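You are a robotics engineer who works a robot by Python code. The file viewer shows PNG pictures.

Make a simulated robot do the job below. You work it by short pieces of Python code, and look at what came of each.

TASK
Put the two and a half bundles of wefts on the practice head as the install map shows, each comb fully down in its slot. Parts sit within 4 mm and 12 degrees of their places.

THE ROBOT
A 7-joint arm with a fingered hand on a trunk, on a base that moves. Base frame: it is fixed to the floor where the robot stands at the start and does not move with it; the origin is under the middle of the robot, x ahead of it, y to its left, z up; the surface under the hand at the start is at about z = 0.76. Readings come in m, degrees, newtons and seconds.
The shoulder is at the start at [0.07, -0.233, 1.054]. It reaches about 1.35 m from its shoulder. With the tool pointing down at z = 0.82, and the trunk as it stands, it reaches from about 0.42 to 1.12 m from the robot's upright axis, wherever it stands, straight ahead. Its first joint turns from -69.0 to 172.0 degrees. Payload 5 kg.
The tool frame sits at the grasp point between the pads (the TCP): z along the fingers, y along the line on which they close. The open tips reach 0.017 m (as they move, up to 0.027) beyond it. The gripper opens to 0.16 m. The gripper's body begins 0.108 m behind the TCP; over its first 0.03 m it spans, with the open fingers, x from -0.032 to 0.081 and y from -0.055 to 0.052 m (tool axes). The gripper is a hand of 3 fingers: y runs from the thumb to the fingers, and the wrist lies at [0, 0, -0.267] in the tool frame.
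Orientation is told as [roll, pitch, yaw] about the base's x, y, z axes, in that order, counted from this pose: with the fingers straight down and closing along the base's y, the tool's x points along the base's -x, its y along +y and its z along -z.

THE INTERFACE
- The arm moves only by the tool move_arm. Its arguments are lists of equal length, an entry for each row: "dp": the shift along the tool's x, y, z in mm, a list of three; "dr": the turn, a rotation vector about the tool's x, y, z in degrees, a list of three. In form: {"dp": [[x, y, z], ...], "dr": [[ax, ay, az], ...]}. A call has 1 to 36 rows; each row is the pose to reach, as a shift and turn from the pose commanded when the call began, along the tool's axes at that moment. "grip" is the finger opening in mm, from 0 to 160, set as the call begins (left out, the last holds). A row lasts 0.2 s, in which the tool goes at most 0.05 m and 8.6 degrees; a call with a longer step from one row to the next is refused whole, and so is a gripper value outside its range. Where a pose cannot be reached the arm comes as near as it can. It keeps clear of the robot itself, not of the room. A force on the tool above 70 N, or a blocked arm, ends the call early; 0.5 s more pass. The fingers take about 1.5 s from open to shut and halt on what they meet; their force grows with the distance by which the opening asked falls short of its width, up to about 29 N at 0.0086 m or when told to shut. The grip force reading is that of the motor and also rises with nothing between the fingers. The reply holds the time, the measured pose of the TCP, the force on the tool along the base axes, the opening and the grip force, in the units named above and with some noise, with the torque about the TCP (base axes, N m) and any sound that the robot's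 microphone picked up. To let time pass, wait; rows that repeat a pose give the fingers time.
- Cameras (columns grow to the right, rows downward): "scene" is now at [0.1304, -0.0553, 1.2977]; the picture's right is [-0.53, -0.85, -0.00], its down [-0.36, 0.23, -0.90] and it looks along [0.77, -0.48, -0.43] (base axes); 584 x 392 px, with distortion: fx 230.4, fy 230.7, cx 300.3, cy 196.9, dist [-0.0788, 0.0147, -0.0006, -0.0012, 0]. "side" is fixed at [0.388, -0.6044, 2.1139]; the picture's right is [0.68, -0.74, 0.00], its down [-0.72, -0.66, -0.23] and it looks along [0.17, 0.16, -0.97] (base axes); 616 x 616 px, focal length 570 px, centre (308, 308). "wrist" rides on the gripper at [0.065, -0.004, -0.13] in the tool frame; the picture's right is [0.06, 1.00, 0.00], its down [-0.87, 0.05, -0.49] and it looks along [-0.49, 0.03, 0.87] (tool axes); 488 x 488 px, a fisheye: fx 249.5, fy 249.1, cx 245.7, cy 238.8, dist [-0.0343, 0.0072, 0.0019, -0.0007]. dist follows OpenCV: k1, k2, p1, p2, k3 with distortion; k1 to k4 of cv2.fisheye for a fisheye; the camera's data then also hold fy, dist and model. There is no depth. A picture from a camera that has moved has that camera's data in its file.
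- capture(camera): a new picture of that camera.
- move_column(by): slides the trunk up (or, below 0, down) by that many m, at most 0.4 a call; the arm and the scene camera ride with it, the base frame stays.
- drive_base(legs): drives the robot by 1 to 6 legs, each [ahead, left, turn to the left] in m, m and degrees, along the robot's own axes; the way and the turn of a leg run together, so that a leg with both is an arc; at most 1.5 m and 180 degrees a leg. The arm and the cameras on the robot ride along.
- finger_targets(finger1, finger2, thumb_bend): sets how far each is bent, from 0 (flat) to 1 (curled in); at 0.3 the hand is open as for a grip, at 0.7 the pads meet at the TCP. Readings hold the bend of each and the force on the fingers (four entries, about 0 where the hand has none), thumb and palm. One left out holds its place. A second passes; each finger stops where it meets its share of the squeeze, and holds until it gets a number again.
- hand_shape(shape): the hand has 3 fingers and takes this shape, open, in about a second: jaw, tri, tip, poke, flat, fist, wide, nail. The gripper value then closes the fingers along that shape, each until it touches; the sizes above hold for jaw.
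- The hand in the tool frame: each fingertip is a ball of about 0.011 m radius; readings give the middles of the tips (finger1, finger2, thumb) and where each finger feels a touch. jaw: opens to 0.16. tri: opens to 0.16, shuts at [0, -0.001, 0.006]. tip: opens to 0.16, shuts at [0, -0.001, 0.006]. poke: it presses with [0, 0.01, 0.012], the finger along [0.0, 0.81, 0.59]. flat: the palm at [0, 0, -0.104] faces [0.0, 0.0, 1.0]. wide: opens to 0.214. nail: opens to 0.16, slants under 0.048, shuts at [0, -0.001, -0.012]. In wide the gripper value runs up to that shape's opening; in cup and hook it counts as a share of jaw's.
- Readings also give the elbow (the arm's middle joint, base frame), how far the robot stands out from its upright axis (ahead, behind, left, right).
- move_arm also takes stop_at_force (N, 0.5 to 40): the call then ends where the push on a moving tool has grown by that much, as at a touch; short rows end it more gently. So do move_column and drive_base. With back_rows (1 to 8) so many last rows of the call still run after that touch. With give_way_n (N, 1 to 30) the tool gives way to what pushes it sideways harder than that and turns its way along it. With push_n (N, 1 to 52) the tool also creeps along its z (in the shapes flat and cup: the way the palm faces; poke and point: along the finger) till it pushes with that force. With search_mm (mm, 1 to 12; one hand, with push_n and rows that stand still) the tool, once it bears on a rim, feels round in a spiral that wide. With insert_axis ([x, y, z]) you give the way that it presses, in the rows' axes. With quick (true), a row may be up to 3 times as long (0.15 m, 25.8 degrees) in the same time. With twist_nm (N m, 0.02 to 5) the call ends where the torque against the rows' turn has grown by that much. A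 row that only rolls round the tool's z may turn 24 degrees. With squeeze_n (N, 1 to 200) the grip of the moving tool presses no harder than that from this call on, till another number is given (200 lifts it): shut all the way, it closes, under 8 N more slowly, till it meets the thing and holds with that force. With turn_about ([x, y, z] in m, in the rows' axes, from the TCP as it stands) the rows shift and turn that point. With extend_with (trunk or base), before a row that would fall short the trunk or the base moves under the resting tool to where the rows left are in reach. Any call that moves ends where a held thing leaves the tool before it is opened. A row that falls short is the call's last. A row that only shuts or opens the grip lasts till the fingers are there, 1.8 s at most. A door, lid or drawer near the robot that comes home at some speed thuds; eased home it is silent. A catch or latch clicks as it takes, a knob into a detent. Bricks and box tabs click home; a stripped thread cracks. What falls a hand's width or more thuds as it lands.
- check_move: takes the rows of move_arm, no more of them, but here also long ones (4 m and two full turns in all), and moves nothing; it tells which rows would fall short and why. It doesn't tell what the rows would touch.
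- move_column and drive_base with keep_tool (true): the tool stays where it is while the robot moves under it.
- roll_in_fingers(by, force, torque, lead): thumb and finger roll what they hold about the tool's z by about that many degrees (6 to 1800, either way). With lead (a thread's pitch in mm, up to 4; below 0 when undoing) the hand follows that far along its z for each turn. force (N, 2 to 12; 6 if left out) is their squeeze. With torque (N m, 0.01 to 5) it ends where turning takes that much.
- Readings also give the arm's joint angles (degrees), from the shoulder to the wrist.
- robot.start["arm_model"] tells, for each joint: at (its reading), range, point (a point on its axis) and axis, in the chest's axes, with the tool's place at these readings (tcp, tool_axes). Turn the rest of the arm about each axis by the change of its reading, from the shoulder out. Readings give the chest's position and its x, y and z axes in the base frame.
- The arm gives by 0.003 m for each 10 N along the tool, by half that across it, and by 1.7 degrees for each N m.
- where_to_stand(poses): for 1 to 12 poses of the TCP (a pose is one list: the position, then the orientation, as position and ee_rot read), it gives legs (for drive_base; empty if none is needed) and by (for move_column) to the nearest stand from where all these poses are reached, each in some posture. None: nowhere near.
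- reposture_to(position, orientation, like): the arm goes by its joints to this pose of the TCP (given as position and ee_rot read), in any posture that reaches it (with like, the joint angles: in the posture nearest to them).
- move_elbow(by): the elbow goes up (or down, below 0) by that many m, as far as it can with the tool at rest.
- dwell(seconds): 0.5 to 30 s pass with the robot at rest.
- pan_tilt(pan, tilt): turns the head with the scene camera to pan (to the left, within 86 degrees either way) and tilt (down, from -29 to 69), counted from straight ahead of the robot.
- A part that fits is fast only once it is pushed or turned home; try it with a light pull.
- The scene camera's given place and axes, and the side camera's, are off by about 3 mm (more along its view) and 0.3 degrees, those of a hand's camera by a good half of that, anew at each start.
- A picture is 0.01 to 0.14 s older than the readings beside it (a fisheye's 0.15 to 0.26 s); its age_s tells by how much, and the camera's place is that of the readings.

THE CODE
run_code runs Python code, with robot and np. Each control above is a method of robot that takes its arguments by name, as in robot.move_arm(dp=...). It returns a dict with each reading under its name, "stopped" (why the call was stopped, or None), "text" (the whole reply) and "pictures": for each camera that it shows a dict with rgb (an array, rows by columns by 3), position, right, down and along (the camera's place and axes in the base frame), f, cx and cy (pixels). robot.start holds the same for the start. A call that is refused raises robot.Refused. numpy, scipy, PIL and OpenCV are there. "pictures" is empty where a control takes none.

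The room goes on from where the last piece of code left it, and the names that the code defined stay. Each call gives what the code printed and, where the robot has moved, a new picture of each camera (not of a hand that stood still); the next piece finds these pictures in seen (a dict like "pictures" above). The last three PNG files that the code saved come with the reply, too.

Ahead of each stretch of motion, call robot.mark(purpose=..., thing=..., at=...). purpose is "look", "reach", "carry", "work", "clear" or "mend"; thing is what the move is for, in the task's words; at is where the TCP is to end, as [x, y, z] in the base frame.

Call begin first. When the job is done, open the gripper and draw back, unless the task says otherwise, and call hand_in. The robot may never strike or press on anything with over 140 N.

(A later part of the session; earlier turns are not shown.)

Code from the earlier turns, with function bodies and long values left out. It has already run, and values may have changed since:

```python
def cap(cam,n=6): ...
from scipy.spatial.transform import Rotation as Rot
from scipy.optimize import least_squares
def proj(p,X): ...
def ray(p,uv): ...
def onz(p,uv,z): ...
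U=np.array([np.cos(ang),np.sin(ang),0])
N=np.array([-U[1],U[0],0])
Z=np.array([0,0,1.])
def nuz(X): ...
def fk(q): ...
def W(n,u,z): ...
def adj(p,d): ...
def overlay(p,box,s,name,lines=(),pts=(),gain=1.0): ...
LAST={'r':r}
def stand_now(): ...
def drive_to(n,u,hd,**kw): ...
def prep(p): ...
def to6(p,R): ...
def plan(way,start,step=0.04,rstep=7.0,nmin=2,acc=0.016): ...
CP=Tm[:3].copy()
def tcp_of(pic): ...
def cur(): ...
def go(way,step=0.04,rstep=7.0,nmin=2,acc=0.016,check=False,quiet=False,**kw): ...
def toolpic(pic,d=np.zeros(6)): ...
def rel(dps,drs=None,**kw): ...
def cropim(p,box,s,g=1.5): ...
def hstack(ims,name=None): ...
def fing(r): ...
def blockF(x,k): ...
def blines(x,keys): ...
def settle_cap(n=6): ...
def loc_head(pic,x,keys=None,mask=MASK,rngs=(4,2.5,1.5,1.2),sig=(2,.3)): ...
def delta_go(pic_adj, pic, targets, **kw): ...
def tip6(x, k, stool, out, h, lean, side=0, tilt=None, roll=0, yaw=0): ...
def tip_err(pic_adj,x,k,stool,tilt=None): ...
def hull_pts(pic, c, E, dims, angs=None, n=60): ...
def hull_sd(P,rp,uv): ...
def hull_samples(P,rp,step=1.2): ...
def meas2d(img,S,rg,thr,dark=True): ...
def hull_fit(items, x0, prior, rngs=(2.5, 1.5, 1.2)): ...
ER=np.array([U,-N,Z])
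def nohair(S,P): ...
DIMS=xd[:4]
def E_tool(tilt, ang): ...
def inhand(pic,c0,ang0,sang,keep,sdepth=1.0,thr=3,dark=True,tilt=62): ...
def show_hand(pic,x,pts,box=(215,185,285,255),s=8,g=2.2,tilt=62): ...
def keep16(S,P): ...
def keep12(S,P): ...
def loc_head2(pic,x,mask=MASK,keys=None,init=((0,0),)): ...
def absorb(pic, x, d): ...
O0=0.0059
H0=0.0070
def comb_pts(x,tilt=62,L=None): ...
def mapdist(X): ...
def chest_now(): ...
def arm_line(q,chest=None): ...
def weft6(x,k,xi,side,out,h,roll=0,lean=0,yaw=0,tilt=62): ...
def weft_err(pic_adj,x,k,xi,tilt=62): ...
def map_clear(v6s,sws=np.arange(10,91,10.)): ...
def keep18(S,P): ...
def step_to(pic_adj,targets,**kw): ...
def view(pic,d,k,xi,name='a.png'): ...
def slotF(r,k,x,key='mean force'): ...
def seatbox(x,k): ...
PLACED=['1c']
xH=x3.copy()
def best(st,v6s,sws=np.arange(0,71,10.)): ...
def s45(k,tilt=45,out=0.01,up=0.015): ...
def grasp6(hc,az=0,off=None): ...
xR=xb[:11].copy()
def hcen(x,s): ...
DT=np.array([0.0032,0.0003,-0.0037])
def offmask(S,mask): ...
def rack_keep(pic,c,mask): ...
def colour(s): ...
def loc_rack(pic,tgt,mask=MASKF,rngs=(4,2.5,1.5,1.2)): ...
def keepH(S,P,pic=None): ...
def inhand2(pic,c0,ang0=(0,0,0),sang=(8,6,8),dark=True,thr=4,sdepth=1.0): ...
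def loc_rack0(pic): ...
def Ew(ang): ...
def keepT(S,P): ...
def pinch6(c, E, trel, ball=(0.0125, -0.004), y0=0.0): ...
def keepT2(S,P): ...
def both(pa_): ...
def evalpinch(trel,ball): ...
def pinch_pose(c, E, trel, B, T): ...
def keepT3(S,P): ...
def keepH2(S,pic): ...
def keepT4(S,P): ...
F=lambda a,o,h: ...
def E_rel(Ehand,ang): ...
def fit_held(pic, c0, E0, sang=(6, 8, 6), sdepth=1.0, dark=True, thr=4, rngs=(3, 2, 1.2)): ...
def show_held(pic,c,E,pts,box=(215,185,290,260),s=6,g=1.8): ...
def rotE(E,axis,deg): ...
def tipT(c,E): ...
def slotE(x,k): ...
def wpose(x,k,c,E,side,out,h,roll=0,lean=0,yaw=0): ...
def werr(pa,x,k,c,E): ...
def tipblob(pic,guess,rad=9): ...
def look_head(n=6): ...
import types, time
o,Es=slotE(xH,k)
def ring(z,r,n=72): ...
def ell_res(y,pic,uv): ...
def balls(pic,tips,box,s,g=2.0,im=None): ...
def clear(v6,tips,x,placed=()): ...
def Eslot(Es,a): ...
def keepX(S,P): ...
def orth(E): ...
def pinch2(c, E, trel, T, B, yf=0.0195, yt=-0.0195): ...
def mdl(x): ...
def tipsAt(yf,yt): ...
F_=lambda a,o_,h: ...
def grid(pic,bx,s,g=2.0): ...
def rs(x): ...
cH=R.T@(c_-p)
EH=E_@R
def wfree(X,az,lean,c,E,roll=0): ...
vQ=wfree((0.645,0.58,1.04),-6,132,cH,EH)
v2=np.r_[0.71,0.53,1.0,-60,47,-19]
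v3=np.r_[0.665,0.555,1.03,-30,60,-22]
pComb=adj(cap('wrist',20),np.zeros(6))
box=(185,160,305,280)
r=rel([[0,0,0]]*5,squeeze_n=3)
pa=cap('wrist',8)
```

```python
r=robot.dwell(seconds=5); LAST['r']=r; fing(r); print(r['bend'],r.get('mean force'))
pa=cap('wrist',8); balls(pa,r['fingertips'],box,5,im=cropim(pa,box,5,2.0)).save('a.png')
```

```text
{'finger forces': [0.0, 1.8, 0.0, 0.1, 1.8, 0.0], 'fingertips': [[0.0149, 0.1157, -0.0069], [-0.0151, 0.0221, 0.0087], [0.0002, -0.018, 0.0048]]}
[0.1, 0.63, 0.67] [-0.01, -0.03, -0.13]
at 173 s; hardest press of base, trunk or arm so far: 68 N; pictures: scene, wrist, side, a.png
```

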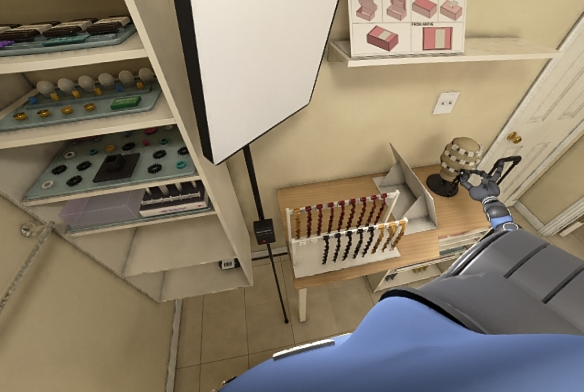

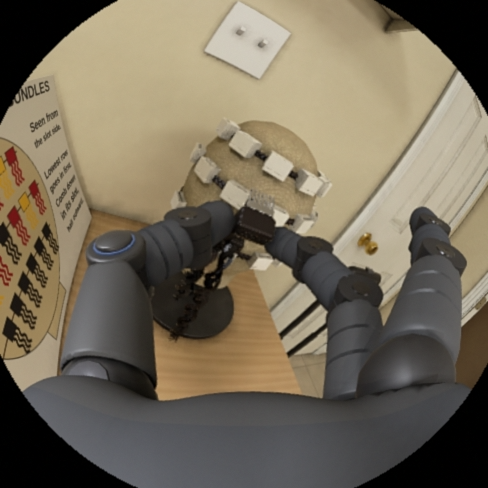

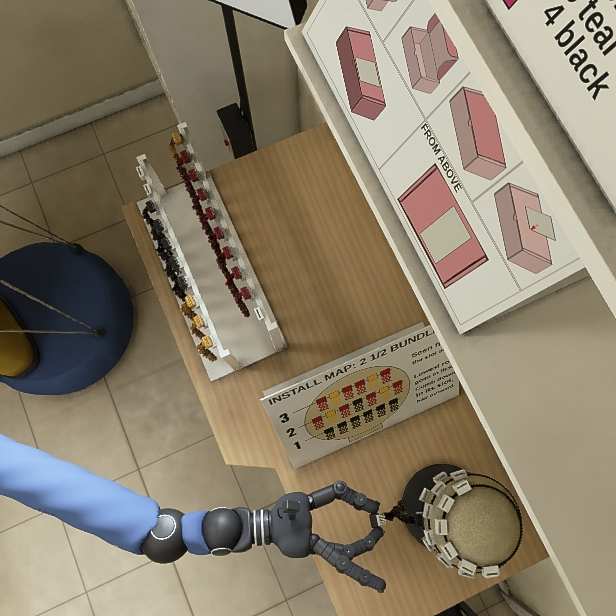

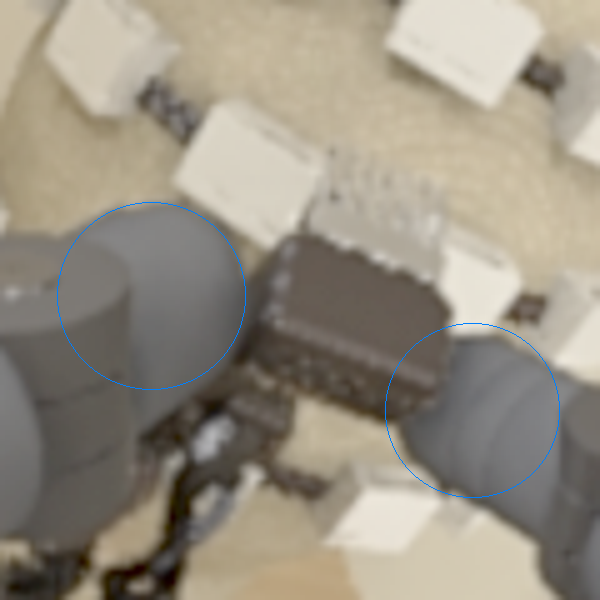

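```python
pS=cap('wrist',20); grid(pS,(225,180,290,250),12,1.6).save('a.png')
print(best(stand_now(),[[0.70,0.67,0.93,-5,75,-25],[0.68,0.66,0.93,-5,70,-25],[0.70,0.67,0.96,-5,75,-25]]))
```

```text
[13. 22. 20.]
at 173 s; hardest press of base, trunk or arm so far: 68 N; pictures: a.png
```

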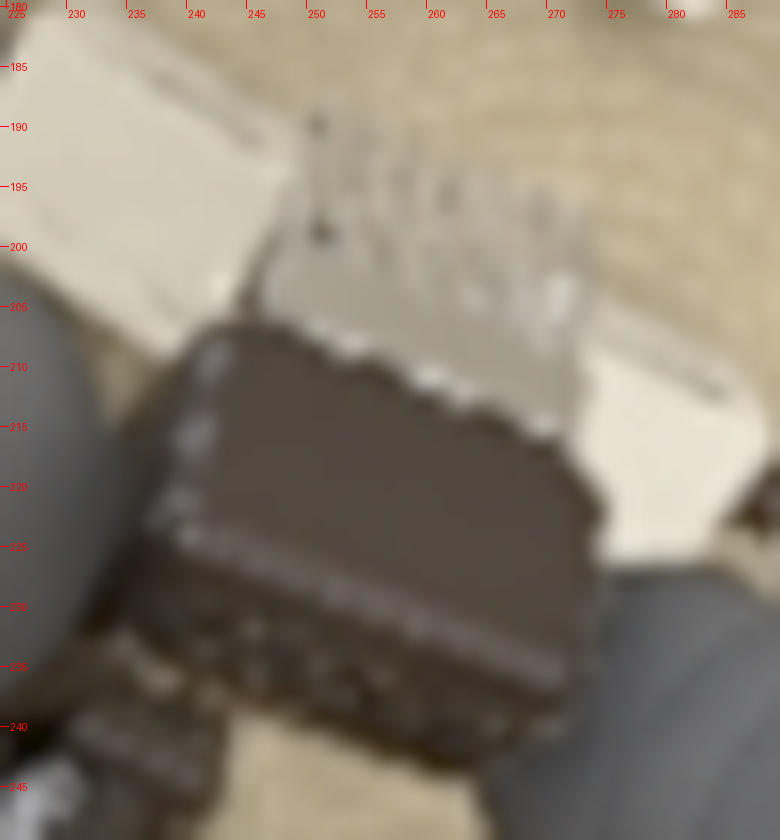

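```python
def pnp_held(pic,uv,c0,E0,tips):
    tp=toolpic(pic); L=np.array([(-11.2,-6.6,-6.75),(11.2,-6.6,-6.75),(11.2,-6.6,6.75),(-11.2,-6.6,6.75),(-11.2,6.6,6.75),(11.2,6.6,6.75),(-9.1,-6.2,-6.75),(9.1,-6.2,-6.75),(-9.1,-6.2,-22),(9.1,-6.2,-22)])*1e-3
    Ef=lambda x:E0@Rot.from_rotvec(x[3:6]).as_matrix().T
    f=least_squares(lambda x:((proj(tp,x[:3]*1e-3+L@Ef(x))-uv)/np.array([.7]*4+[1.2]*2+[.6]*4)[:,None]).ravel(),np.r_[c0*1e3,0,0,0])
    c,E=f.x[:3]*1e-3,Ef(f.x); print('cost',round(f.cost,1),c.round(4),[(E@(np.array(t)+DT-c)*1e3).round(1) for t in tips[1:]]); return c,E
pnp_held(pComb,np.array([(250,209.7),(280.7,221.5),(279.5,243),(246.5,232),(235.5,234),(269,245.5),(253.7,210.3),(279.3,220),(257.7,186),(281.3,197)]),cH,EH,[0,[-0.0144,0.0243,0.0099],[-0.0004,-0.0151,0.0039]])
cS,ES=pnp_held(pS,np.array([(242.5,204.5),(275.5,218),(273.5,238),(238.5,224),(230.5,234),(264.5,245.5),(245.5,206),(271.8,216),(249.5,187),(274,196.5)]),cH,rotE(EH,EH[0],-25),r['fingertips'])
p,R=cur(); print((ES@R.T@np.array([N,U,Z]).T).round(2),'lean',np.degrees(np.arccos((ES@R.T)[2,2])))
print([(ES@(np.array(t)-np.array(b))*1e3).round(1) for t,b in zip(r['touch'][1:],r['fingertips'][1:])])
```

```text
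cost 7.7 [-0.001   0.0085  0.0007] [array([19.6,  2.1,  1.6]), array([-22.1,   8.3,   0.3])]
cost 5.2 [-0.0012  0.0051  0.0042] [array([20. ,  2.3,  3.2]), array([-23.1,   3.2,   2.6])]
[[-0.22  0.97  0.08]
 [ 0.46  0.18 -0.87]
 [-0.86 -0.16 -0.49]] lean 119.27788902184457
[array([-8.4,  0.3, -1.1]), array([10.2,  0.2, -0.1])]
at 173 s; hardest press of base, trunk or arm so far: 68 N; pictures: none, as the robot has not moved
```

```python
PT=cS+np.array([0,2.7,2.9])*1e-3@ES
oD,EsD=slotE(xH,'1d'); azD=blockF(xH,'1d')[1]
def ppose(out,h): return wfree(nuz(oD+np.array([0,out,h])*1e-3@EsD),azD,105,PT,ES)
stroke=[(22,-39),(22,-33),(23.5,-25),(24.5,-16),(22.5,-9.5),(19.6,-5.1)]
vA=ppose(48,-39); print(vA.round(3),best(stand_now(),[vA]+[ppose(*a) for a in stroke]))
for a in stroke: print(clear(ppose(*a),r['fingertips'],xH,PLACED))
vmid=(to6(*cur())+vA)/2; vmid[0]-=0.015
for v in plan([vmid,vA],to6(*cur())): print(clear(v,r['fingertips'],xH,PLACED))
```

```text
[  0.673   0.675   0.925   1.074  71.657 -23.596] [-50. -50. -50. -50.   5.   7.   7.]
 45.6 2f   |  17.0 1d   |  18.0 1d  
 44.3 2f   |  13.2 1d   |  14.1 1d  
 44.7 2f   |  11.0 1d   |  11.8 1d  
 45.4 2f   |  11.1 1d   |  11.7 1d  
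 43.9 2f   |   9.2 1d   |   9.9 1d  
 41.8 2f   |   6.6 1d   |   7.5 1d  
117.4 3d   |  79.3 2d   |  87.9 2c  
110.8 3d   |  73.8 2d   |  82.7 2c  
102.7 2e   |  65.6 h1c  |  71.5 h1c 
 89.0 2e   |  59.9 h1c  |  60.1 h1c 
 78.0 2e   |  53.4 1d   |  49.7 h1c 
 70.4 2e   |  43.4 1d   |  46.2 1d  
 67.5 2f   |  38.9 1d   |  39.8 1d  
 66.4 2f   |  38.1 1d   |  38.3 1d
at 173 s; hardest press of base, trunk or arm so far: 68 N; pictures: none, as the robot has not moved
```

```python
vsD=[vA]+[ppose(*a) for a in (stroke[0],stroke[-1])]
v1b=wpose(xH,'1b',PT-np.array([0,2.7,2.9])*1e-3@rotE(ES,ES[0],-83),rotE(ES,ES[0],-83),0,0,-15,0); print(v1b.round(3))
for st in [stand_now(),(-0.079,-0.374,-9.8,1.42),(-0.08,-0.28,-10,1.525),(-0.06,-0.30,-10,1.525),(-0.08,-0.374,-22,1.525)]: print(np.round(st,3),best(st,vsD+[v1b]))
azB=blockF(xH,'1b')[1]
for ln in (88,92):
    vs=[wfree(nuz(o+np.array([0,a[0],a[1]])*1e-3@Es),azB,ln,PT,ES) for a in [(48,-33),(23,-33),(16.4,-2.2)]]; map_clear(vs,np.array([10.,20,30,40,50,60]))
```

```text
[  0.756   0.58    0.975 -60.589  49.846 -26.939]
[-0.079 -0.374 -9.8    1.523] [-50. -50.   7.  33.]
[-0.079 -0.374 -9.8    1.42 ] [24. 22. 26. 25.]
[ -0.08   -0.28  -10.      1.525] [34. 32. 36. 30.]
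[ -0.06   -0.3   -10.      1.525] [31. 29. 34. 30.]
[ -0.08   -0.374 -22.      1.525] [-50. -50.   6.  34.]
Traceback (most recent call last):
  File "code124", line 6, in <module>
    vs=[wfree(nuz(o+np.array([0,a[0],a[1]])*1e-3@Es),azB,ln,PT,ES) for a in [(48,-33),(23,-33),(16.4,-2.2)]]; map_clear(vs,np.array([10.,20,30,40,50,60]))
                                                                                                              ~~~~~~~~~^^^^^^^^^^^^^^^^^^^^^^^^^^^^^^^^^^^
  File "code54", line 13, in map_clear
    for v,Qi,mi in zip(v6s,Q,mg): print(np.round(v,3),'map',np.array([mapdist(arm_line(q,ch)).min() for q in Qi]).round(2),'m',mi.min(1).round())
                                                                              ~~~~~~~~^^^^^^
  File "code53", line 16, in arm_line
    o,Rb=chest or chest_now(); p,R,pts,_=fk(q); P=pts@Rb.T+o; p=Rb@p+o
                                         ~~^^^
  File "code6", line 11, in fk
    pts.append(R@PT[i]+t); axs.append(R@AX[i])
               ~^~~~~~
ValueError: matmul: Input operand 1 does not have enough dimensions (has 0, gufunc core with signature (n?,k),(k,m?)->(n?,m?) requires 1)
at 173 s; hardest press of base, trunk or arm so far: 68 N; pictures: none, as the robot has not moved
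```

```python
PP=PT.copy()
am=robot.start['arm_model']; print(str(am)[:600])
import dis
def gnames(code):
    s={i.argval for i in dis.get_instructions(code) if i.opname in('LOAD_GLOBAL','LOAD_NAME')}
    for c_ in code.co_consts:
        if hasattr(c_,'co_code'): s|=gnames(c_)
    return s
need=['fk','aik','margins','best','map_clear','go','delta_go','step_to','look_head','loc_rack','fit_held','show_held','clear','wpose','werr','drive_to','overlay','grasp6','pinch_pose','seatbox','blines','slotF','onz','tipblob','rel','wmove']
seen_=set(); data={}
while need:
    n_=need.pop()
    if n_ in seen_ or n_ not in globals(): continue
    seen_.add(n_); v_=globals()[n_]
    if isinstance(v_,types.FunctionType) and v_.__globals__ is globals(): need+=list(gnames(v_.__code__))
    elif not callable(v_) and not isinstance(v_,types.ModuleType): data[n_]=np.shape(v_) if isinstance(v_,np.ndarray) else type(v_).__name__
print(data)
```

```text
{'at': [9.17, 146.95, -7.22, 100.41, -83.76, 55.88, 4.89], 'range': [[-66.0, 170.0], [-23.0, 147.0], [-147.0, 147.0], [2.0, 144.0], [-84.0, 84.0], [-115.0, 115.0], [-172.0, 172.0]], 'point': [[0.0682, -0.1399, 0.0014], [0.0682, -0.2279, 0.0018], [0.0455, -0.319, 0.1416], [0.0297, -0.5357, 0.4714], [0.4549, -0.5588, 0.4779], [0.4617, -0.637, 0.4258], [0.4618, -0.6375, 0.3708]], 'axis': [[0.0, -1.0, 0.0051], [-0.9869, -0.0008, -0.1611], [-0.135, -0.5411, 0.83], [0.0368, 0.8344, 0.55], [0.0461, -0.5512, 0.8331], [0.9963, 0.0854, 0.0014], [0.0022, -0.0093, -1.0]], 'slides': [False, False, False, F
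{'CR': (3, 3), 'CP': (3,), 'robot': 'Robot', 'U': (3,), 'N': (3,), 'LAST': 'dict', 'Z': (3,), 'NROW': 'dict', 'EDG': 'list', 'O0': 'float', 'DT': (3,), 'ER': (3, 3), 'HOFF': (3,), 'TILT': 'int', 'H0': 'float', 'LC': 'float', 'KEYS': 'list', 'yE': (3,), 'SG': (8, 3), 'DIMS': (4,), 'xR': (11,), 'RACK': 'set', 'xH': (17,), 'PT': (3,), 'AX': (7, 3), 'TC': (3,), 'TA': (3, 3), 'Q0': (7,), 'LB': 'float64', 'SH': (3,), 'LA': 'float64', 'B0': 'float64', 'A0': 'float64', 'RZ': (3, 3), 'LIM': (7, 2)}
at 173 s; hardest press of base, trunk or arm so far: 68 N; pictures: none, as the robot has not moved
```

```python
PT=np.array(am['point']); ch=chest_now(); print((ch[1]@fk(LAST['r']['joint angles'])[0]+ch[0]-LAST['r']['position']).round(4))
def ppose(out,h,k_='1d',ln=105):
    o_,E_=slotE(xH,k_); return wfree(nuz(o_+np.array([0,out,h])*1e-3@E_),blockF(xH,k_)[1],ln,PP,ES)
for ln in (85,90):
    map_clear([ppose(*a,'1b',ln) for a in [(48,-32),(23,-32),(16.4,-2.2)]],np.array([10.,20,30,40,50,60]))
```

```text
[-0.0007  0.0017  0.0042]
[  0.731   0.549   0.933 -60.352  51.825 -26.563] map [0.04 0.04 0.05 0.06 0.08 0.1 ] m [34. 32. 30. 28. 28. 28.]
[  0.747   0.569   0.933 -60.352  51.825 -26.563] map [0.04 0.04 0.05 0.07 0.09 0.11] m [36. 33. 32. 30. 30. 30.]
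[  0.751   0.574   0.963 -60.352  51.825 -26.563] map [0.07 0.07 0.08 0.09 0.12 0.14] m [33. 31. 29. 28. 28. 29.]
[  0.731   0.549   0.933 -59.851  56.776 -25.706] map [0.03 0.02 0.03 0.03 0.05 0.06] m [40. 38. 36. 34. 32. 31.]
[  0.747   0.568   0.933 -59.851  56.776 -25.706] map [0.03 0.03 0.03 0.04 0.06 0.08] m [42. 39. 37. 35. 34. 33.]
[  0.751   0.574   0.962 -59.851  56.776 -25.706] map [0.05 0.05 0.05 0.07 0.08 0.1 ] m [39. 37. 35. 33. 31. 31.]
at 173 s; hardest press of base, trunk or arm so far: 68 N; pictures: none, as the robot has not moved
```

```python
robot.mark(purpose='mend',thing='black weft, to turn its comb downward',at=[float(x) for x in W(*ppose(19.6,-5.1)[:3])])
r=drive_to(-0.08,-0.28,-10)
r=go([vA],check=True,squeeze_n=8); fing(r)
pa=look_head(8); p,R=tcp_of(pa); print('P',(EsD@(p+R@PP-oD)*1e3).round(1),to6(p,R).round(3))
box=(175,150,315,270)
im=show_held(pa,cS,ES,np.zeros((0,2)),box=box,s=5); im2=overlay(pa,box,5,None,blines(xH,['1d','1e']),gain=1.8); hstack([im,im2],'a.png')
```

```text
t 174.4 nuz [0.6399 0.6667 1.0386] F [0.3, 0.0, 0.1] w 0.1203 ff 2.1 q [-15.3, 27.5, 59.7, 81.1, -25.4, 2.0, 90.7] stop None
stand [ -0.082  -0.283 -10.3     1.524]
t 176.5 nuz [0.6739 0.6762 0.9237] F [0.1, 0.0, 0.2] w 0.121 ff 1.9 q [-15.1, 45.2, 48.0, 53.1, -43.4, 16.9, 89.4] stop None
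   rows 7 err [-0.7 -0.5 -1.  -0.1  0.2  0. ]
    {'finger forces': [0.0, 1.7, 0.0, 0.0, 1.7, 0.0], 'fingertips': [[0.0149, 0.1157, -0.0069], [-0.0143, 0.0211, 0.0091], [0.0006, -0.0192, 0.0035]]}
  !! poor head fit [-1.2 -3.3  0.2 -0.2  0.   0.8] 0.7487021904054352 74 96
P [  1.8  48.1 -39.5] [  0.673   0.676   0.925   1.716  71.925 -23.798]
at 177 s; hardest press of base, trunk or arm so far: 68 N; pictures: scene, wrist, side, a.png
```

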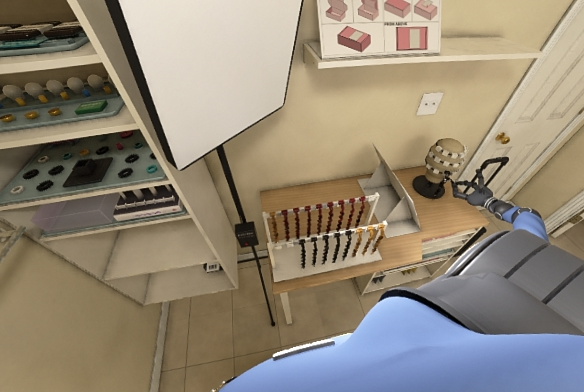

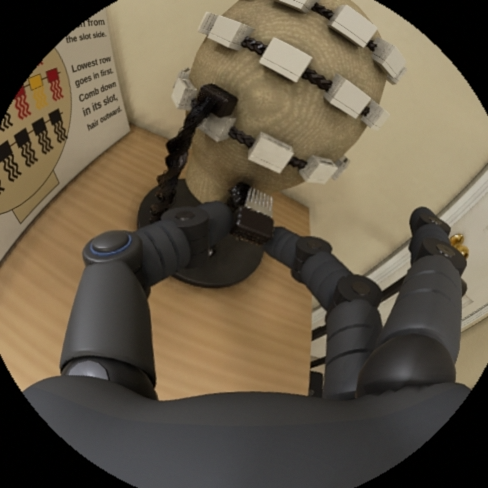

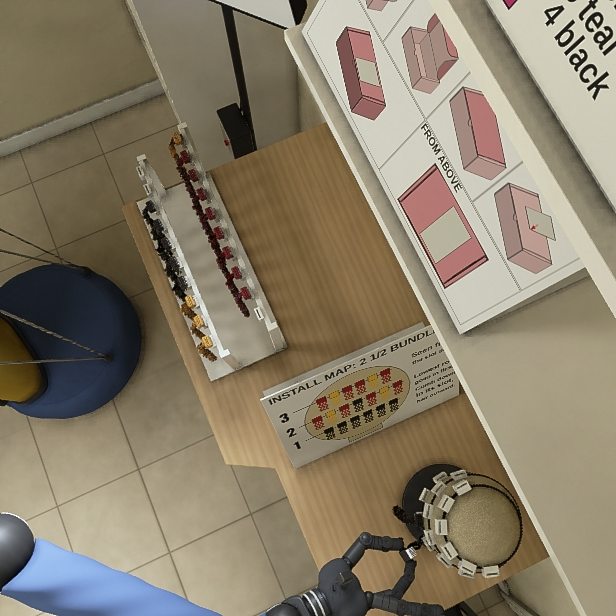

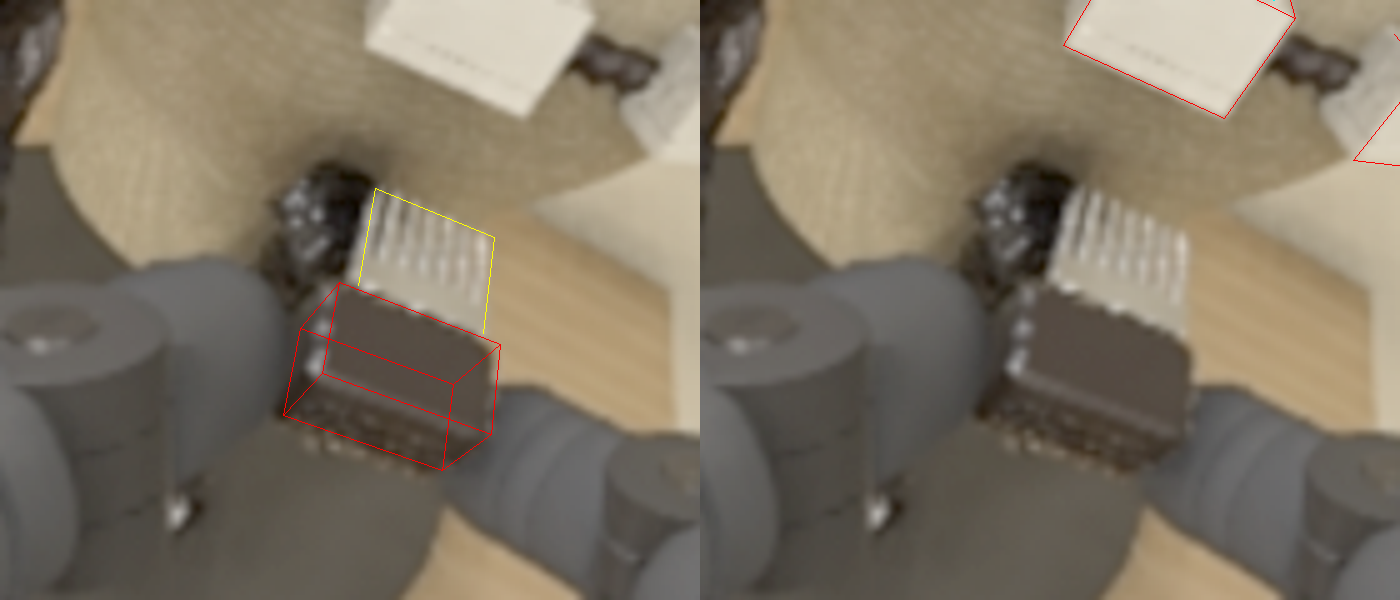

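```python
r=delta_go(pa,None,[ppose(30,-39),ppose(22.5,-37.5)]+[ppose(*a) for a in stroke[1:]],step=0.005,acc=0.006); fing(r); print(slotF(r,'1d',xH))
pa=look_head(10); p,R=tcp_of(pa); print('P',(EsD@(p+R@PP-oD)*1e3).round(1))
E1=rotE(ES,ES[0],-83); c1=PP-np.array([0,2.7,2.9])*1e-3@E1
c2,E2,ang,sv,pts=fit_held(pa,c1,E1,sang=(5,15,5),sdepth=2); print(c2.round(4),ang,sv,werr(pa,xH,'1d',c2,E2),[(E2@(np.array(t)+DT-c2)*1e3).round(1) for t in r['fingertips'][1:]])
box=(195,180,305,275)
hstack([show_held(pa,c2,E2,pts,box=box,s=6),overlay(pa,box,6,None,blines(xH,['1d']),gain=1.8)],'a.png')
```

```text
t 179.8 nuz [0.7009 0.6709 0.9576] F [0.5, -0.2, -0.3] w 0.1211 ff 1.2 q [-13.9, 45.7, 48.5, 56.4, -43.5, 12.5, 92.0] stop None
    {'finger forces': [0.0, 1.2, 0.0, 0.0, 1.1, 0.1], 'fingertips': [[0.0149, 0.1157, -0.0069], [-0.0148, 0.0152, 0.009], [-0.0002, -0.0183, 0.0031]]}
[ 0.06 -0.54 -0.3 ]
  !! poor head fit [-1.4 -3.6  0.5 -0.1  0.   0.7] 0.8548508902654737 73 91
P [ 0.2 19.9 -6.3]
[-0.0057  0.004   0.0064] [ 0.2 24.9  0.5] 0.53 [  0.9  -2.8 -18.9   0.2  46.6   0.5] [array([12.7,  2.3,  1.9]), array([-24.3,   1.5,   3.8])]
at 182 s; hardest press of base, trunk or arm so far: 68 N; pictures: scene, wrist, side, a.png
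```

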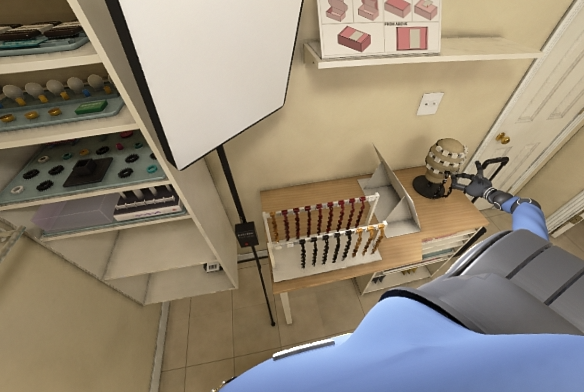

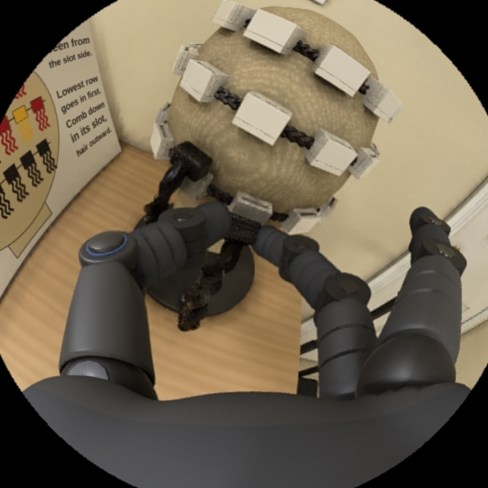

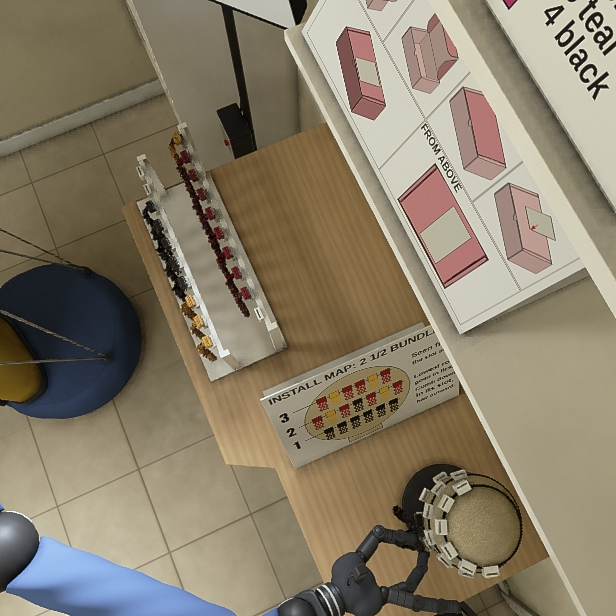

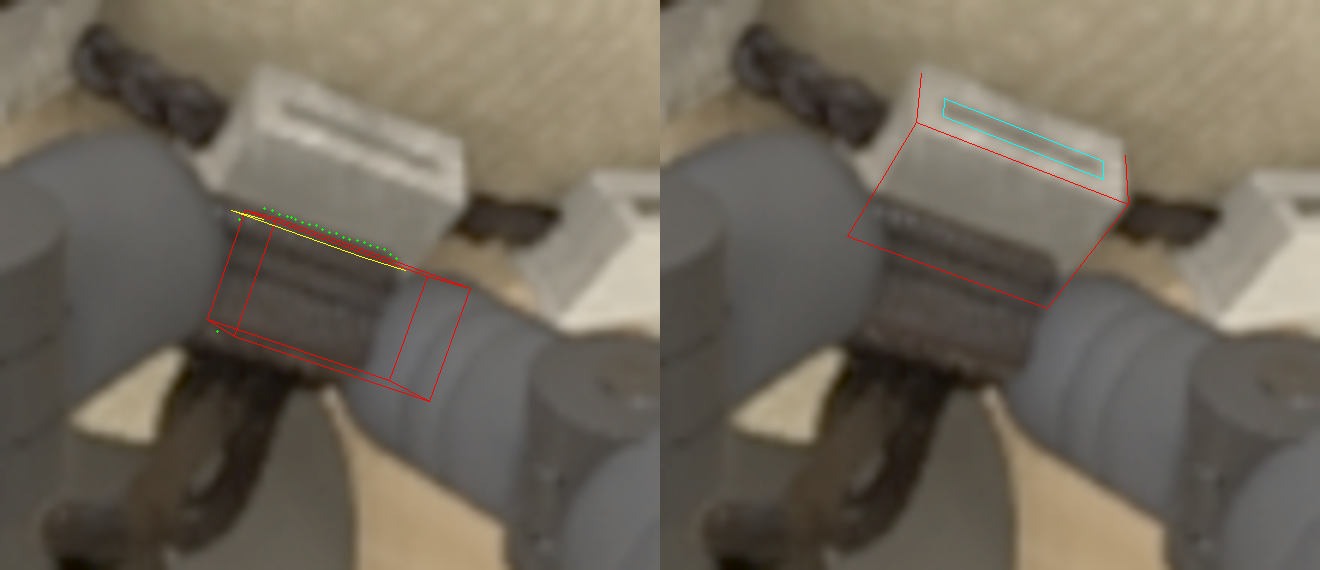

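```python
print(r['touch'],r['fingertips'],r['finger forces'])
w=cap('wrist',24); d_,sv,a_,b_=loc_head(w,xH,keys=['1e','2c','2d','2e','2f','3c','3d','3e']); pa=adj(w,d_); print(d_.round(1),sv,a_,b_); p,R=tcp_of(pa)
for t,b in zip(r['touch'][1:],r['fingertips'][1:]): print('ball',(EsD@(p+R@(np.array(b)+DT)-oD)*1e3).round(1),'normal',(EsD@R@(np.array(t)-np.array(b))*1e3).round(1))
box=(200,195,290,275)
balls(pa,r['fingertips'],box,13,im=grid(pa,box,13,2.0)).save('a.png')
```

```text
[None, [-0.0127, 0.0085, 0.0082], [-0.0031, -0.0119, 0.0043]] [[0.0149, 0.1157, -0.0069], [-0.0148, 0.0152, 0.009], [-0.0002, -0.0183, 0.0031]] [0.0, 1.2, 0.0, 0.0, 1.1, 0.1]
[-1.2 -3.4  1.1  0.1  0.2  0.6] 0.811974155160381 61 64
ball [13.6 20.5 -8.3] normal [-7.1  0.2 -0.4]
ball [-23.4  21.7  -6.4] normal [ 7.1 -0.3 -0.5]
at 189 s; hardest press of base, trunk or arm so far: 68 N; pictures: a.png
```

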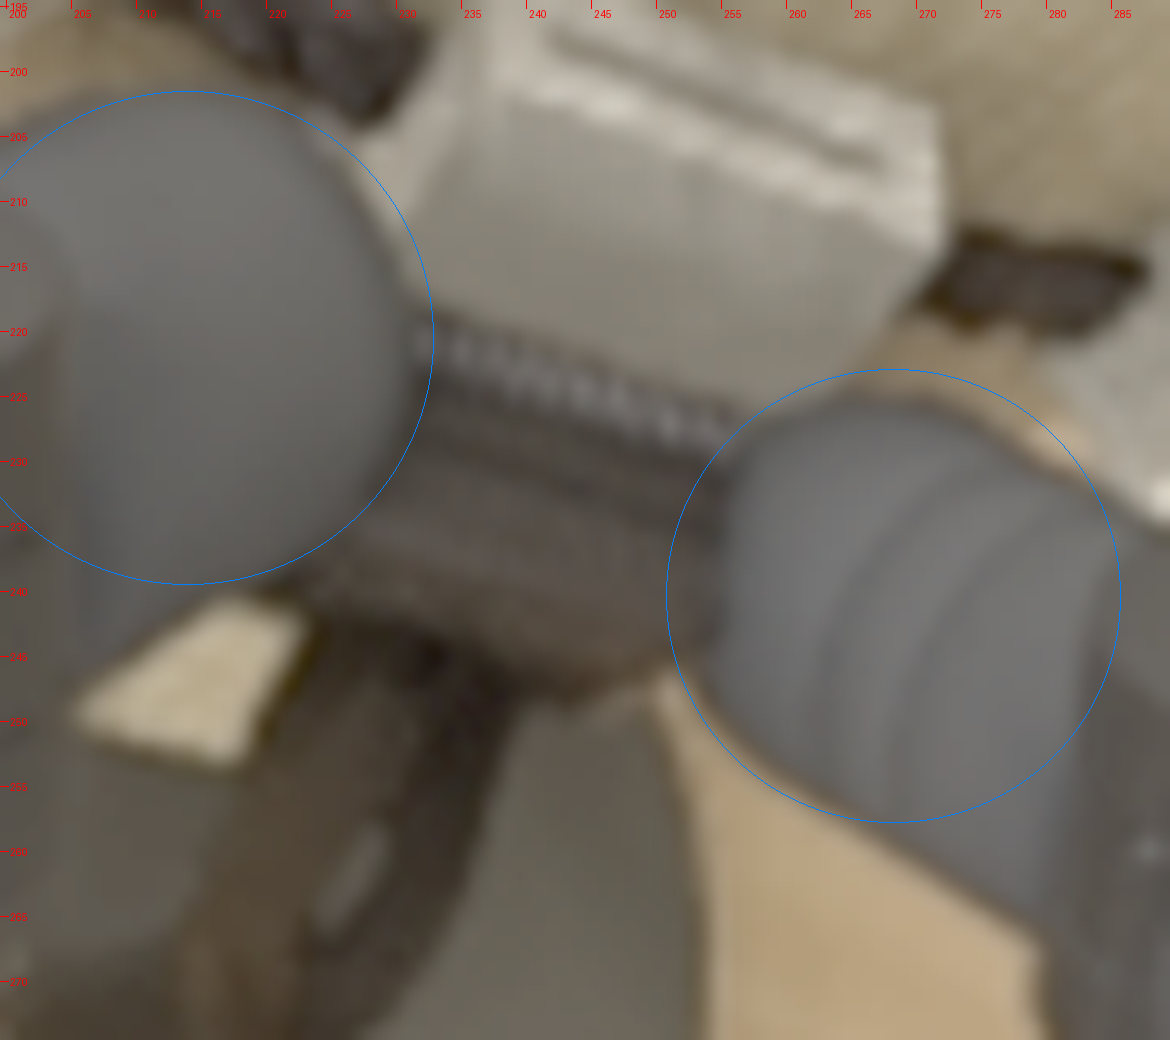

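```python
def boxsd(q,dims=(0.0224,0.0134,0.0136,0.0020)):
    e=np.abs(q)-(np.array(dims[:3])/2-dims[3]); return np.linalg.norm(np.maximum(e,0))+min(e.max(),0)-dims[3]
RB=(0.0099,0.0113)
def fit_held2(pic,c0,E0,rr,sang=(6,10,6),dark=True,thr=4,rngs=(3,2,1.2),sc=0.5,hair=11):
    tp=toolpic(pic); img=prep(pic); B=[np.array(t)+DT for t in rr['fingertips'][1:]]; fo=np.mean([rr['finger forces'][1],rr['finger forces'][4]])
    Ef=lambda a:E0@Rot.from_rotvec(np.radians(-a[0]*E0[1]+a[1]*E0[0]+a[2]*E0[2])).as_matrix().T
    hp=proj(tp,[c0+np.array([0,o_,h])@E0 for o_,h in [(.009,-.002),(.012,-.003),(.015,-.008),(.017,-.015),(.017,-.024)]])
    def keep(S,P):
        ok=np.linalg.norm(S[:,None,:2]-hp,axis=2).min(1)>hair
        for X,rb in zip(B,(0.0105,0.0115)): q=proj(tp,X)[0]; ok&=np.hypot(S[:,0]-q[0],S[:,1]-q[1])>rb*249/np.linalg.norm(X-CP)+1
        return ok
    x0=np.r_[c0*1e3,0,0,0]; pen=0.00028*fo
    pri=lambda x:np.r_[(x[:3]-x0[:3])/5,x[3:]/np.array(sang),[(boxsd(Ef(x[3:])@(X-x[:3]*1e-3))-rb+pen)*1e3/sc for X,rb in zip(B,RB)]]
    x,f,Ms=hull_fit([(img,lambda x:hull_pts(tp,x[:3]*1e-3,Ef(x[3:]),DIMS),keep,thr,dark)],x0,pri,rngs=rngs)
    c,E=x[:3]*1e-3,Ef(x[3:]); print('  held',c.round(4),x[3:].round(1),'sd',round(np.std(f.fun),2),len(Ms[0]),'balls',[(E@(X-c)*1e3).round(1) for X in B],'gap',(f.fun[-2:]*sc).round(1))
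    return c,E,Ms[0]
for t0 in (3,8,13):
    mid=np.mean([np.array(t)+DT for t in r['fingertips'][1:]],0); c0=mid-np.array([0,2,t0])*1e-3@E1
    c2,E2,pts=fit_held2(pa,c0,E1,r,hair=9); print(werr(pa,xH,'1d',c2,E2))
balls(pa,r['fingertips'],box,10,im=show_held(pa,c2,E2,pts,box=box,s=10)).save('a.png')
```

```text
held [-0.0112 -0.0046  0.0121] [ 5.1 -9.7  5.7] sd 1.06 29 balls [array([16.5,  6. , 11.9]), array([-20.3,   2.8,  11. ])] gap [-1.3 -0.2]
[ -6.9   4.2 -38.    4.1  11.8   6.5]
  held [-0.0107 -0.0038  0.0108] [11.6 -6.8  8. ] sd 1.19 30 balls [array([14.9,  5.3, 12.5]), array([-21.5,   0.5,   7.5])] gap [-2.  -0.4]
[ -9.2   4.5 -36.   10.1  14.6   9.9]
  held [-0.0112 -0.006   0.0104] [30.5 -9.6  6.4] sd 1.7 23 balls [array([11.2,  4.9, 18.3]), array([-21.6,   0.1,   1.8])] gap [ 2.1 -0.6]
[-17.7   7.4 -35.2  28.9  11.4  11.9]
at 189 s; hardest press of base, trunk or arm so far: 68 N; pictures: a.png
```

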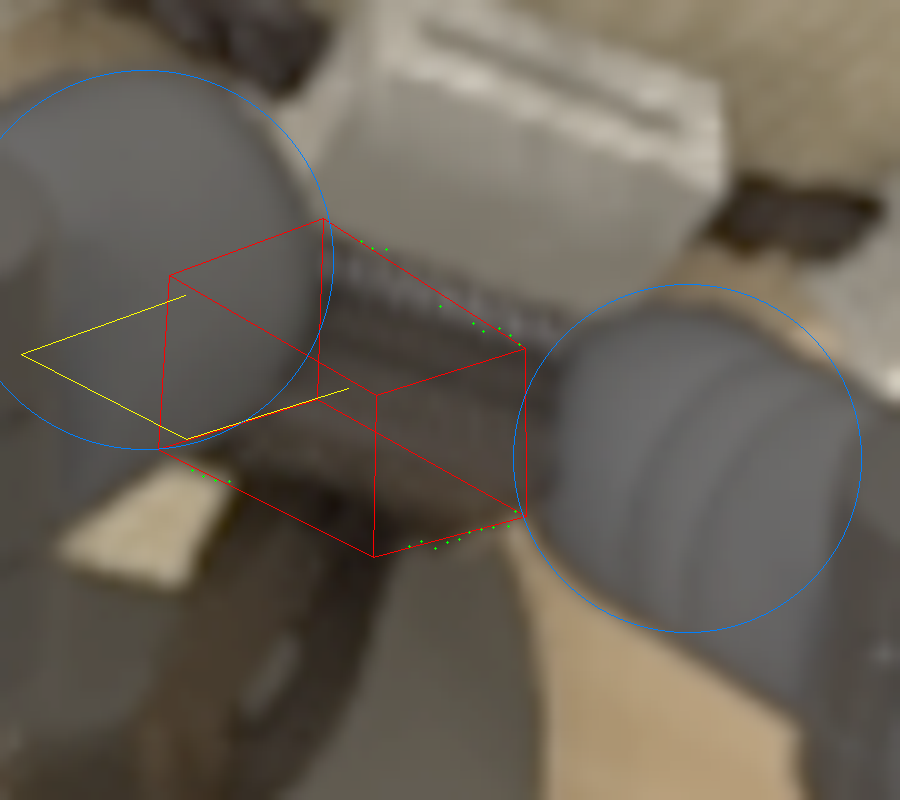

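```python
k='1d'; o,Es=slotE(xH,k)
robot.mark(purpose='carry',thing='black weft to slot 1d',at=[float(x) for x in (cur()[0]+Z*0.03)])
v0=to6(p,R); off=lambda a,b,c_:np.r_[v0[:3]+nuz(np.array([a,b,c_])*1e-3@Es),v0[3:]]
r=delta_go(pa,None,[off(2,6,1),off(5,10,15),off(7,10,46)],step=0.008,acc=0.005); fing(r); print(r['touch'])
pa=look_head(16); p,R=tcp_of(pa)
box=(200,195,290,275)
hstack([balls(pa,r['fingertips'],box,9,im=grid(pa,box,9,2.0))],'a.png')
```

```text
t 194.4 nuz [0.6926 0.6778 1.0055] F [-0.5, -0.2, -0.9] w 0.1219 ff 2.9 q [-16.5, 46.3, 52.3, 61.0, -45.5, 10.1, 95.1] stop None
    {'finger forces': [0.0, 3.2, 0.1, 0.0, 3.2, 0.0], 'fingertips': [[0.0149, 0.1157, -0.0069], [-0.0148, 0.015, 0.0101], [0.0005, -0.0211, 0.0026]]}
[None, [-0.0117, 0.0072, 0.0091], [-0.0028, -0.0143, 0.005]]
at 197 s; hardest press of base, trunk or arm so far: 68 N; pictures: scene, wrist, side, a.png
```

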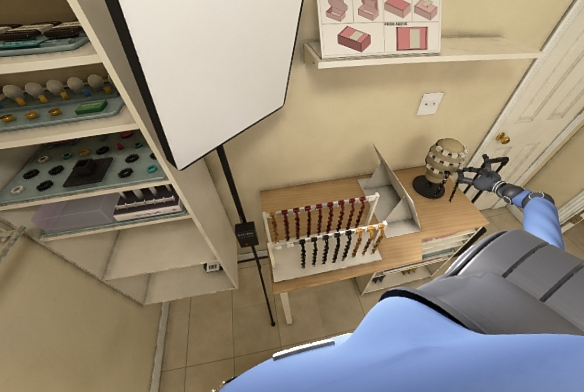

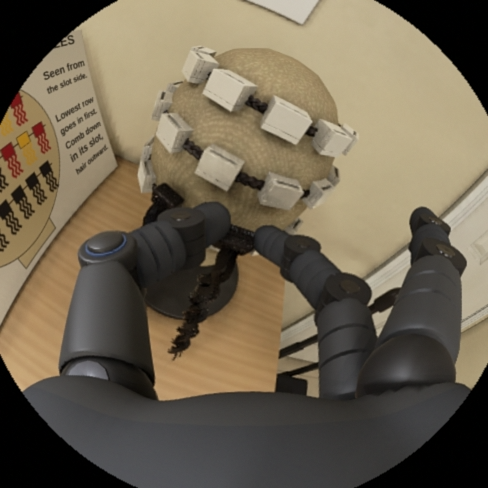

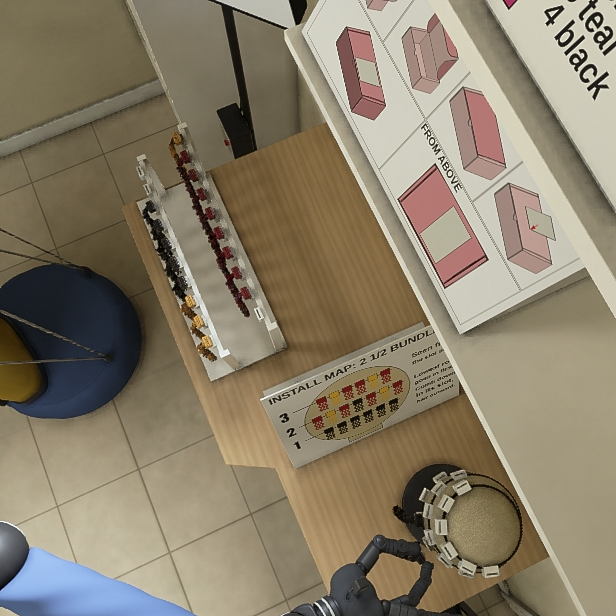

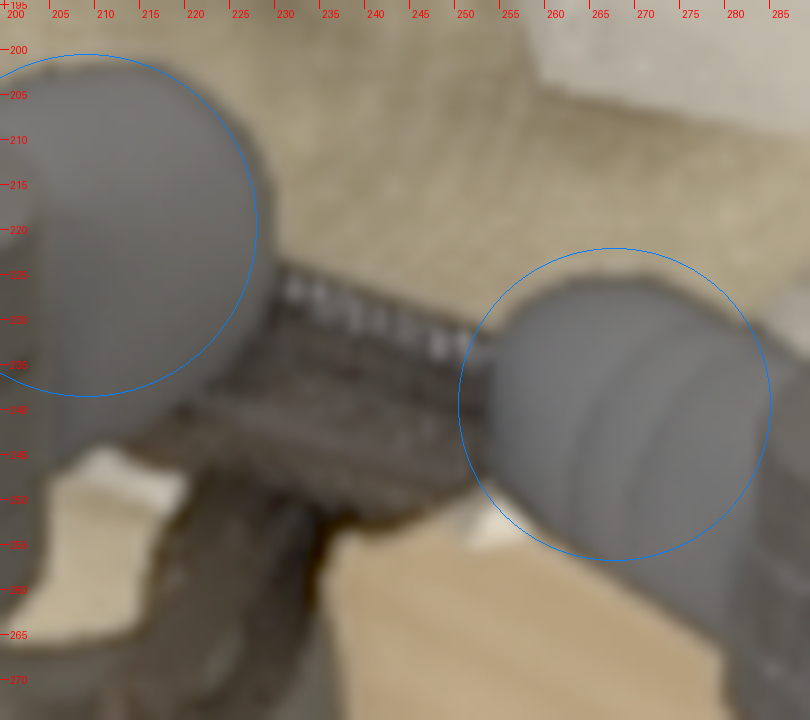

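```python
def hair_est(pic,c,guess,Es_,rest=(-0.4,22.5),rad=9):
    p,R=tcp_of(pic); hc=p+R@c; uv=tipblob(pic,guess,rad); t=Es_@(np.ravel(onz(pic,uv,hc[2]-0.19))-hc)*1e3
    return uv.round(1),t[:2].round(1),'roll',round(-(t[0]-rest[0])/1.12,1),'lean',round(-(t[1]-rest[1])/1.12,1)
mid=np.mean([np.array(t)+DT for t in r['fingertips'][1:]],0)
for t0,l0,sc in ((6,-5,3),(12,-5,3),(12,-15,3),(12,-10,1)):
    E0=rotE(E1,E1[0],l0); c0=mid-np.array([1,-1.5,t0])*1e-3@E1
    c0=CP+np.ravel(ray(toolpic(pa),(235,240.5)))*np.linalg.norm(c0-CP)
    c2,E2,pts=fit_held2(pa,c0,E0,r,hair=9,sc=sc); print(werr(pa,xH,k,c2,E2),hair_est(pa,c2,(178,347),Es))
hstack([show_held(pa,c2,E2,pts,box=box,s=8),cropim(pa,(140,230,260,370),4.5,1.6)],'a.png')
```

```text
held [-0.0099 -0.0064  0.0026] [6.5 0.8 3.9] sd 0.59 39 balls [array([20.8, -3.5,  6.7]), array([-19.1,  -4.3,   4.8])] gap [ 0.8 -2.5]
code79:5: RuntimeWarning: invalid value encountered in divide
  bg=np.percentile(g[m],90); w=np.clip((bg-g)/bg-0.25,0,1)*m; return np.array([(w*u).sum(),(w*v).sum()])/w.sum()
[-3.5 19.4 13.2  6.  17.4  4.7] (array([nan, nan]), array([nan, nan]), 'roll', np.float64(nan), 'lean', np.float64(nan))
  held [-0.0099 -0.0064  0.0027] [6.3 0.8 3.8] sd 0.65 39 balls [array([20.8, -3.4,  6.7]), array([-19.1,  -4.2,   4.9])] gap [ 0.7 -2.5]
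[-3.3 19.2 13.1  5.8 17.5  4.6] (array([nan, nan]), array([nan, nan]), 'roll', np.float64(nan), 'lean', np.float64(nan))
  held [-0.0099 -0.0065  0.0028] [ 5.  10.9  3.8] sd 0.52 36 balls [array([20.9, -3.6,  6.4]), array([-19. ,  -4.1,   5.3])] gap [ 0.8 -2.6]
[-3.  19.1 13.1  4.9 17.6  4. ] (array([nan, nan]), array([nan, nan]), 'roll', np.float64(nan), 'lean', np.float64(nan))
  held [-0.0104 -0.0063  0.0035] [6.7 4.9 4.5] sd 0.6 38 balls [array([20.3, -2.9,  7.6]), array([-19.6,  -4. ,   5.5])] gap [ 0.4 -2. ]
[-3.2 19.  12.4  6.2 16.6  5.1] (array([nan, nan]), array([nan, nan]), 'roll', np.float64(nan), 'lean', np.float64(nan))
at 197 s; hardest press of base, trunk or arm so far: 68 N; pictures: a.png
```

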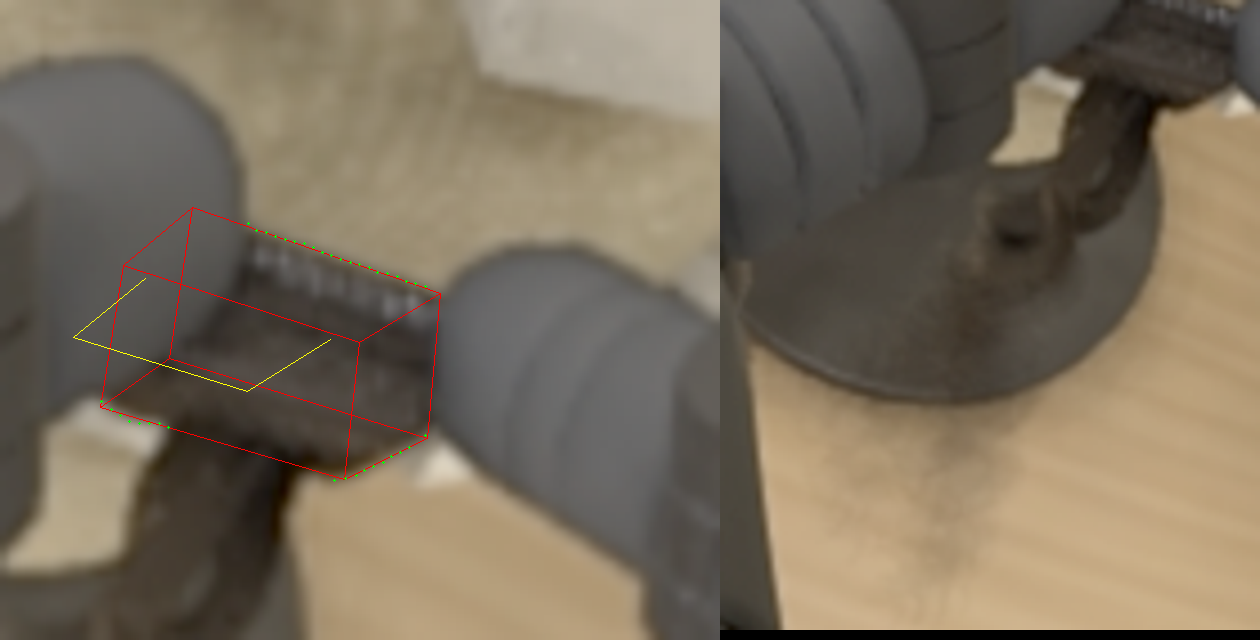

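```python
cH,EH=c2.copy(),E2.copy()
def rslotE(s):
    return hcen(xR,s)-np.array([0,O0,H0])@ER, ER
def wposeS(oE,c,E,side,out,h,roll=0,lean=0,yaw=0):
    o_,Es_=oE; Ew_=Es_@Rot.from_rotvec(np.radians(-roll*Es_[1]+lean*Es_[0]+yaw*Z)).as_matrix().T; R_=Ew_.T@E
    return to6(o_+np.array([side,out,h])*1e-3@Es_-R_@tipT(c,E),R_)
def werrS(pa,oE,c,E):
    p_,R_=tcp_of(pa); o_,Es_=oE; d=Es_@(p_+R_@tipT(c,E)-o_); rv=np.degrees(Rot.from_matrix((E@R_.T).T@Es_).as_rotvec())
    return np.r_[d*1e3,-rv@Es_[1],rv@Es_[0],rv[2]].round(1)
vR=wposeS(rslotE((0,0)),cH,EH,0,22,10,8,3); print(vR.round(3),best((-0.29,-0.30,-10,1.525),[vR,wposeS(rslotE((0,0)),cH,EH,0,0,-15,0,0)]))
robot.mark(purpose='mend',thing='black weft back to the rack for a new grip',at=[float(x) for x in W(*wposeS(rslotE((0,0)),cH,EH,0,0,-15)[:3])])
r=drive_to(-0.29,-0.30,-10); fing(r)
r=go([[0.44,0.42,1.05,-3,66,-24],[0.425,0.15,1.055,-4,62,-24],[0.425,-0.15,1.045,-5,60,-24],vR],check=True); fing(r)
w=settle_cap(8)
```

```text
[  0.464  -0.267   1.019 -11.202  57.33  -23.976] [5. 4.]
t 199.6 nuz [0.4823 0.6603 1.0055] F [-0.5, -1.0, -0.5] w 0.1219 ff 3.2 q [-16.5, 46.2, 52.3, 61.0, -45.5, 10.1, 95.1] stop None
stand [-0.294 -0.301 -9.7    1.525]
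    {'finger forces': [0.1, 3.0, 0.1, 0.0, 3.1, 0.0], 'fingertips': [[0.0149, 0.1157, -0.0069], [-0.0148, 0.015, 0.0101], [0.0005, -0.0211, 0.0026]]}
t 206.3 nuz [ 0.4642 -0.2652  1.0204] F [-0.1, -0.3, -0.6] w 0.122 ff 1.9 q [-0.7, -6.0, -20.8, 120.0, 68.2, -45.7, 28.2] stop None
   rows 27 err [ 1.   1.3 -0.1  0.4 -0.   0.4]
    {'finger forces': [0.0, 1.7, 0.1, 0.0, 2.0, 0.1], 'fingertips': [[0.0149, 0.1157, -0.0069], [-0.0148, 0.015, 0.0101], [0.0008, -0.0202, 0.0029]]}
at 208 s; hardest press of base, trunk or arm so far: 68 N; pictures: scene, wrist, side
```

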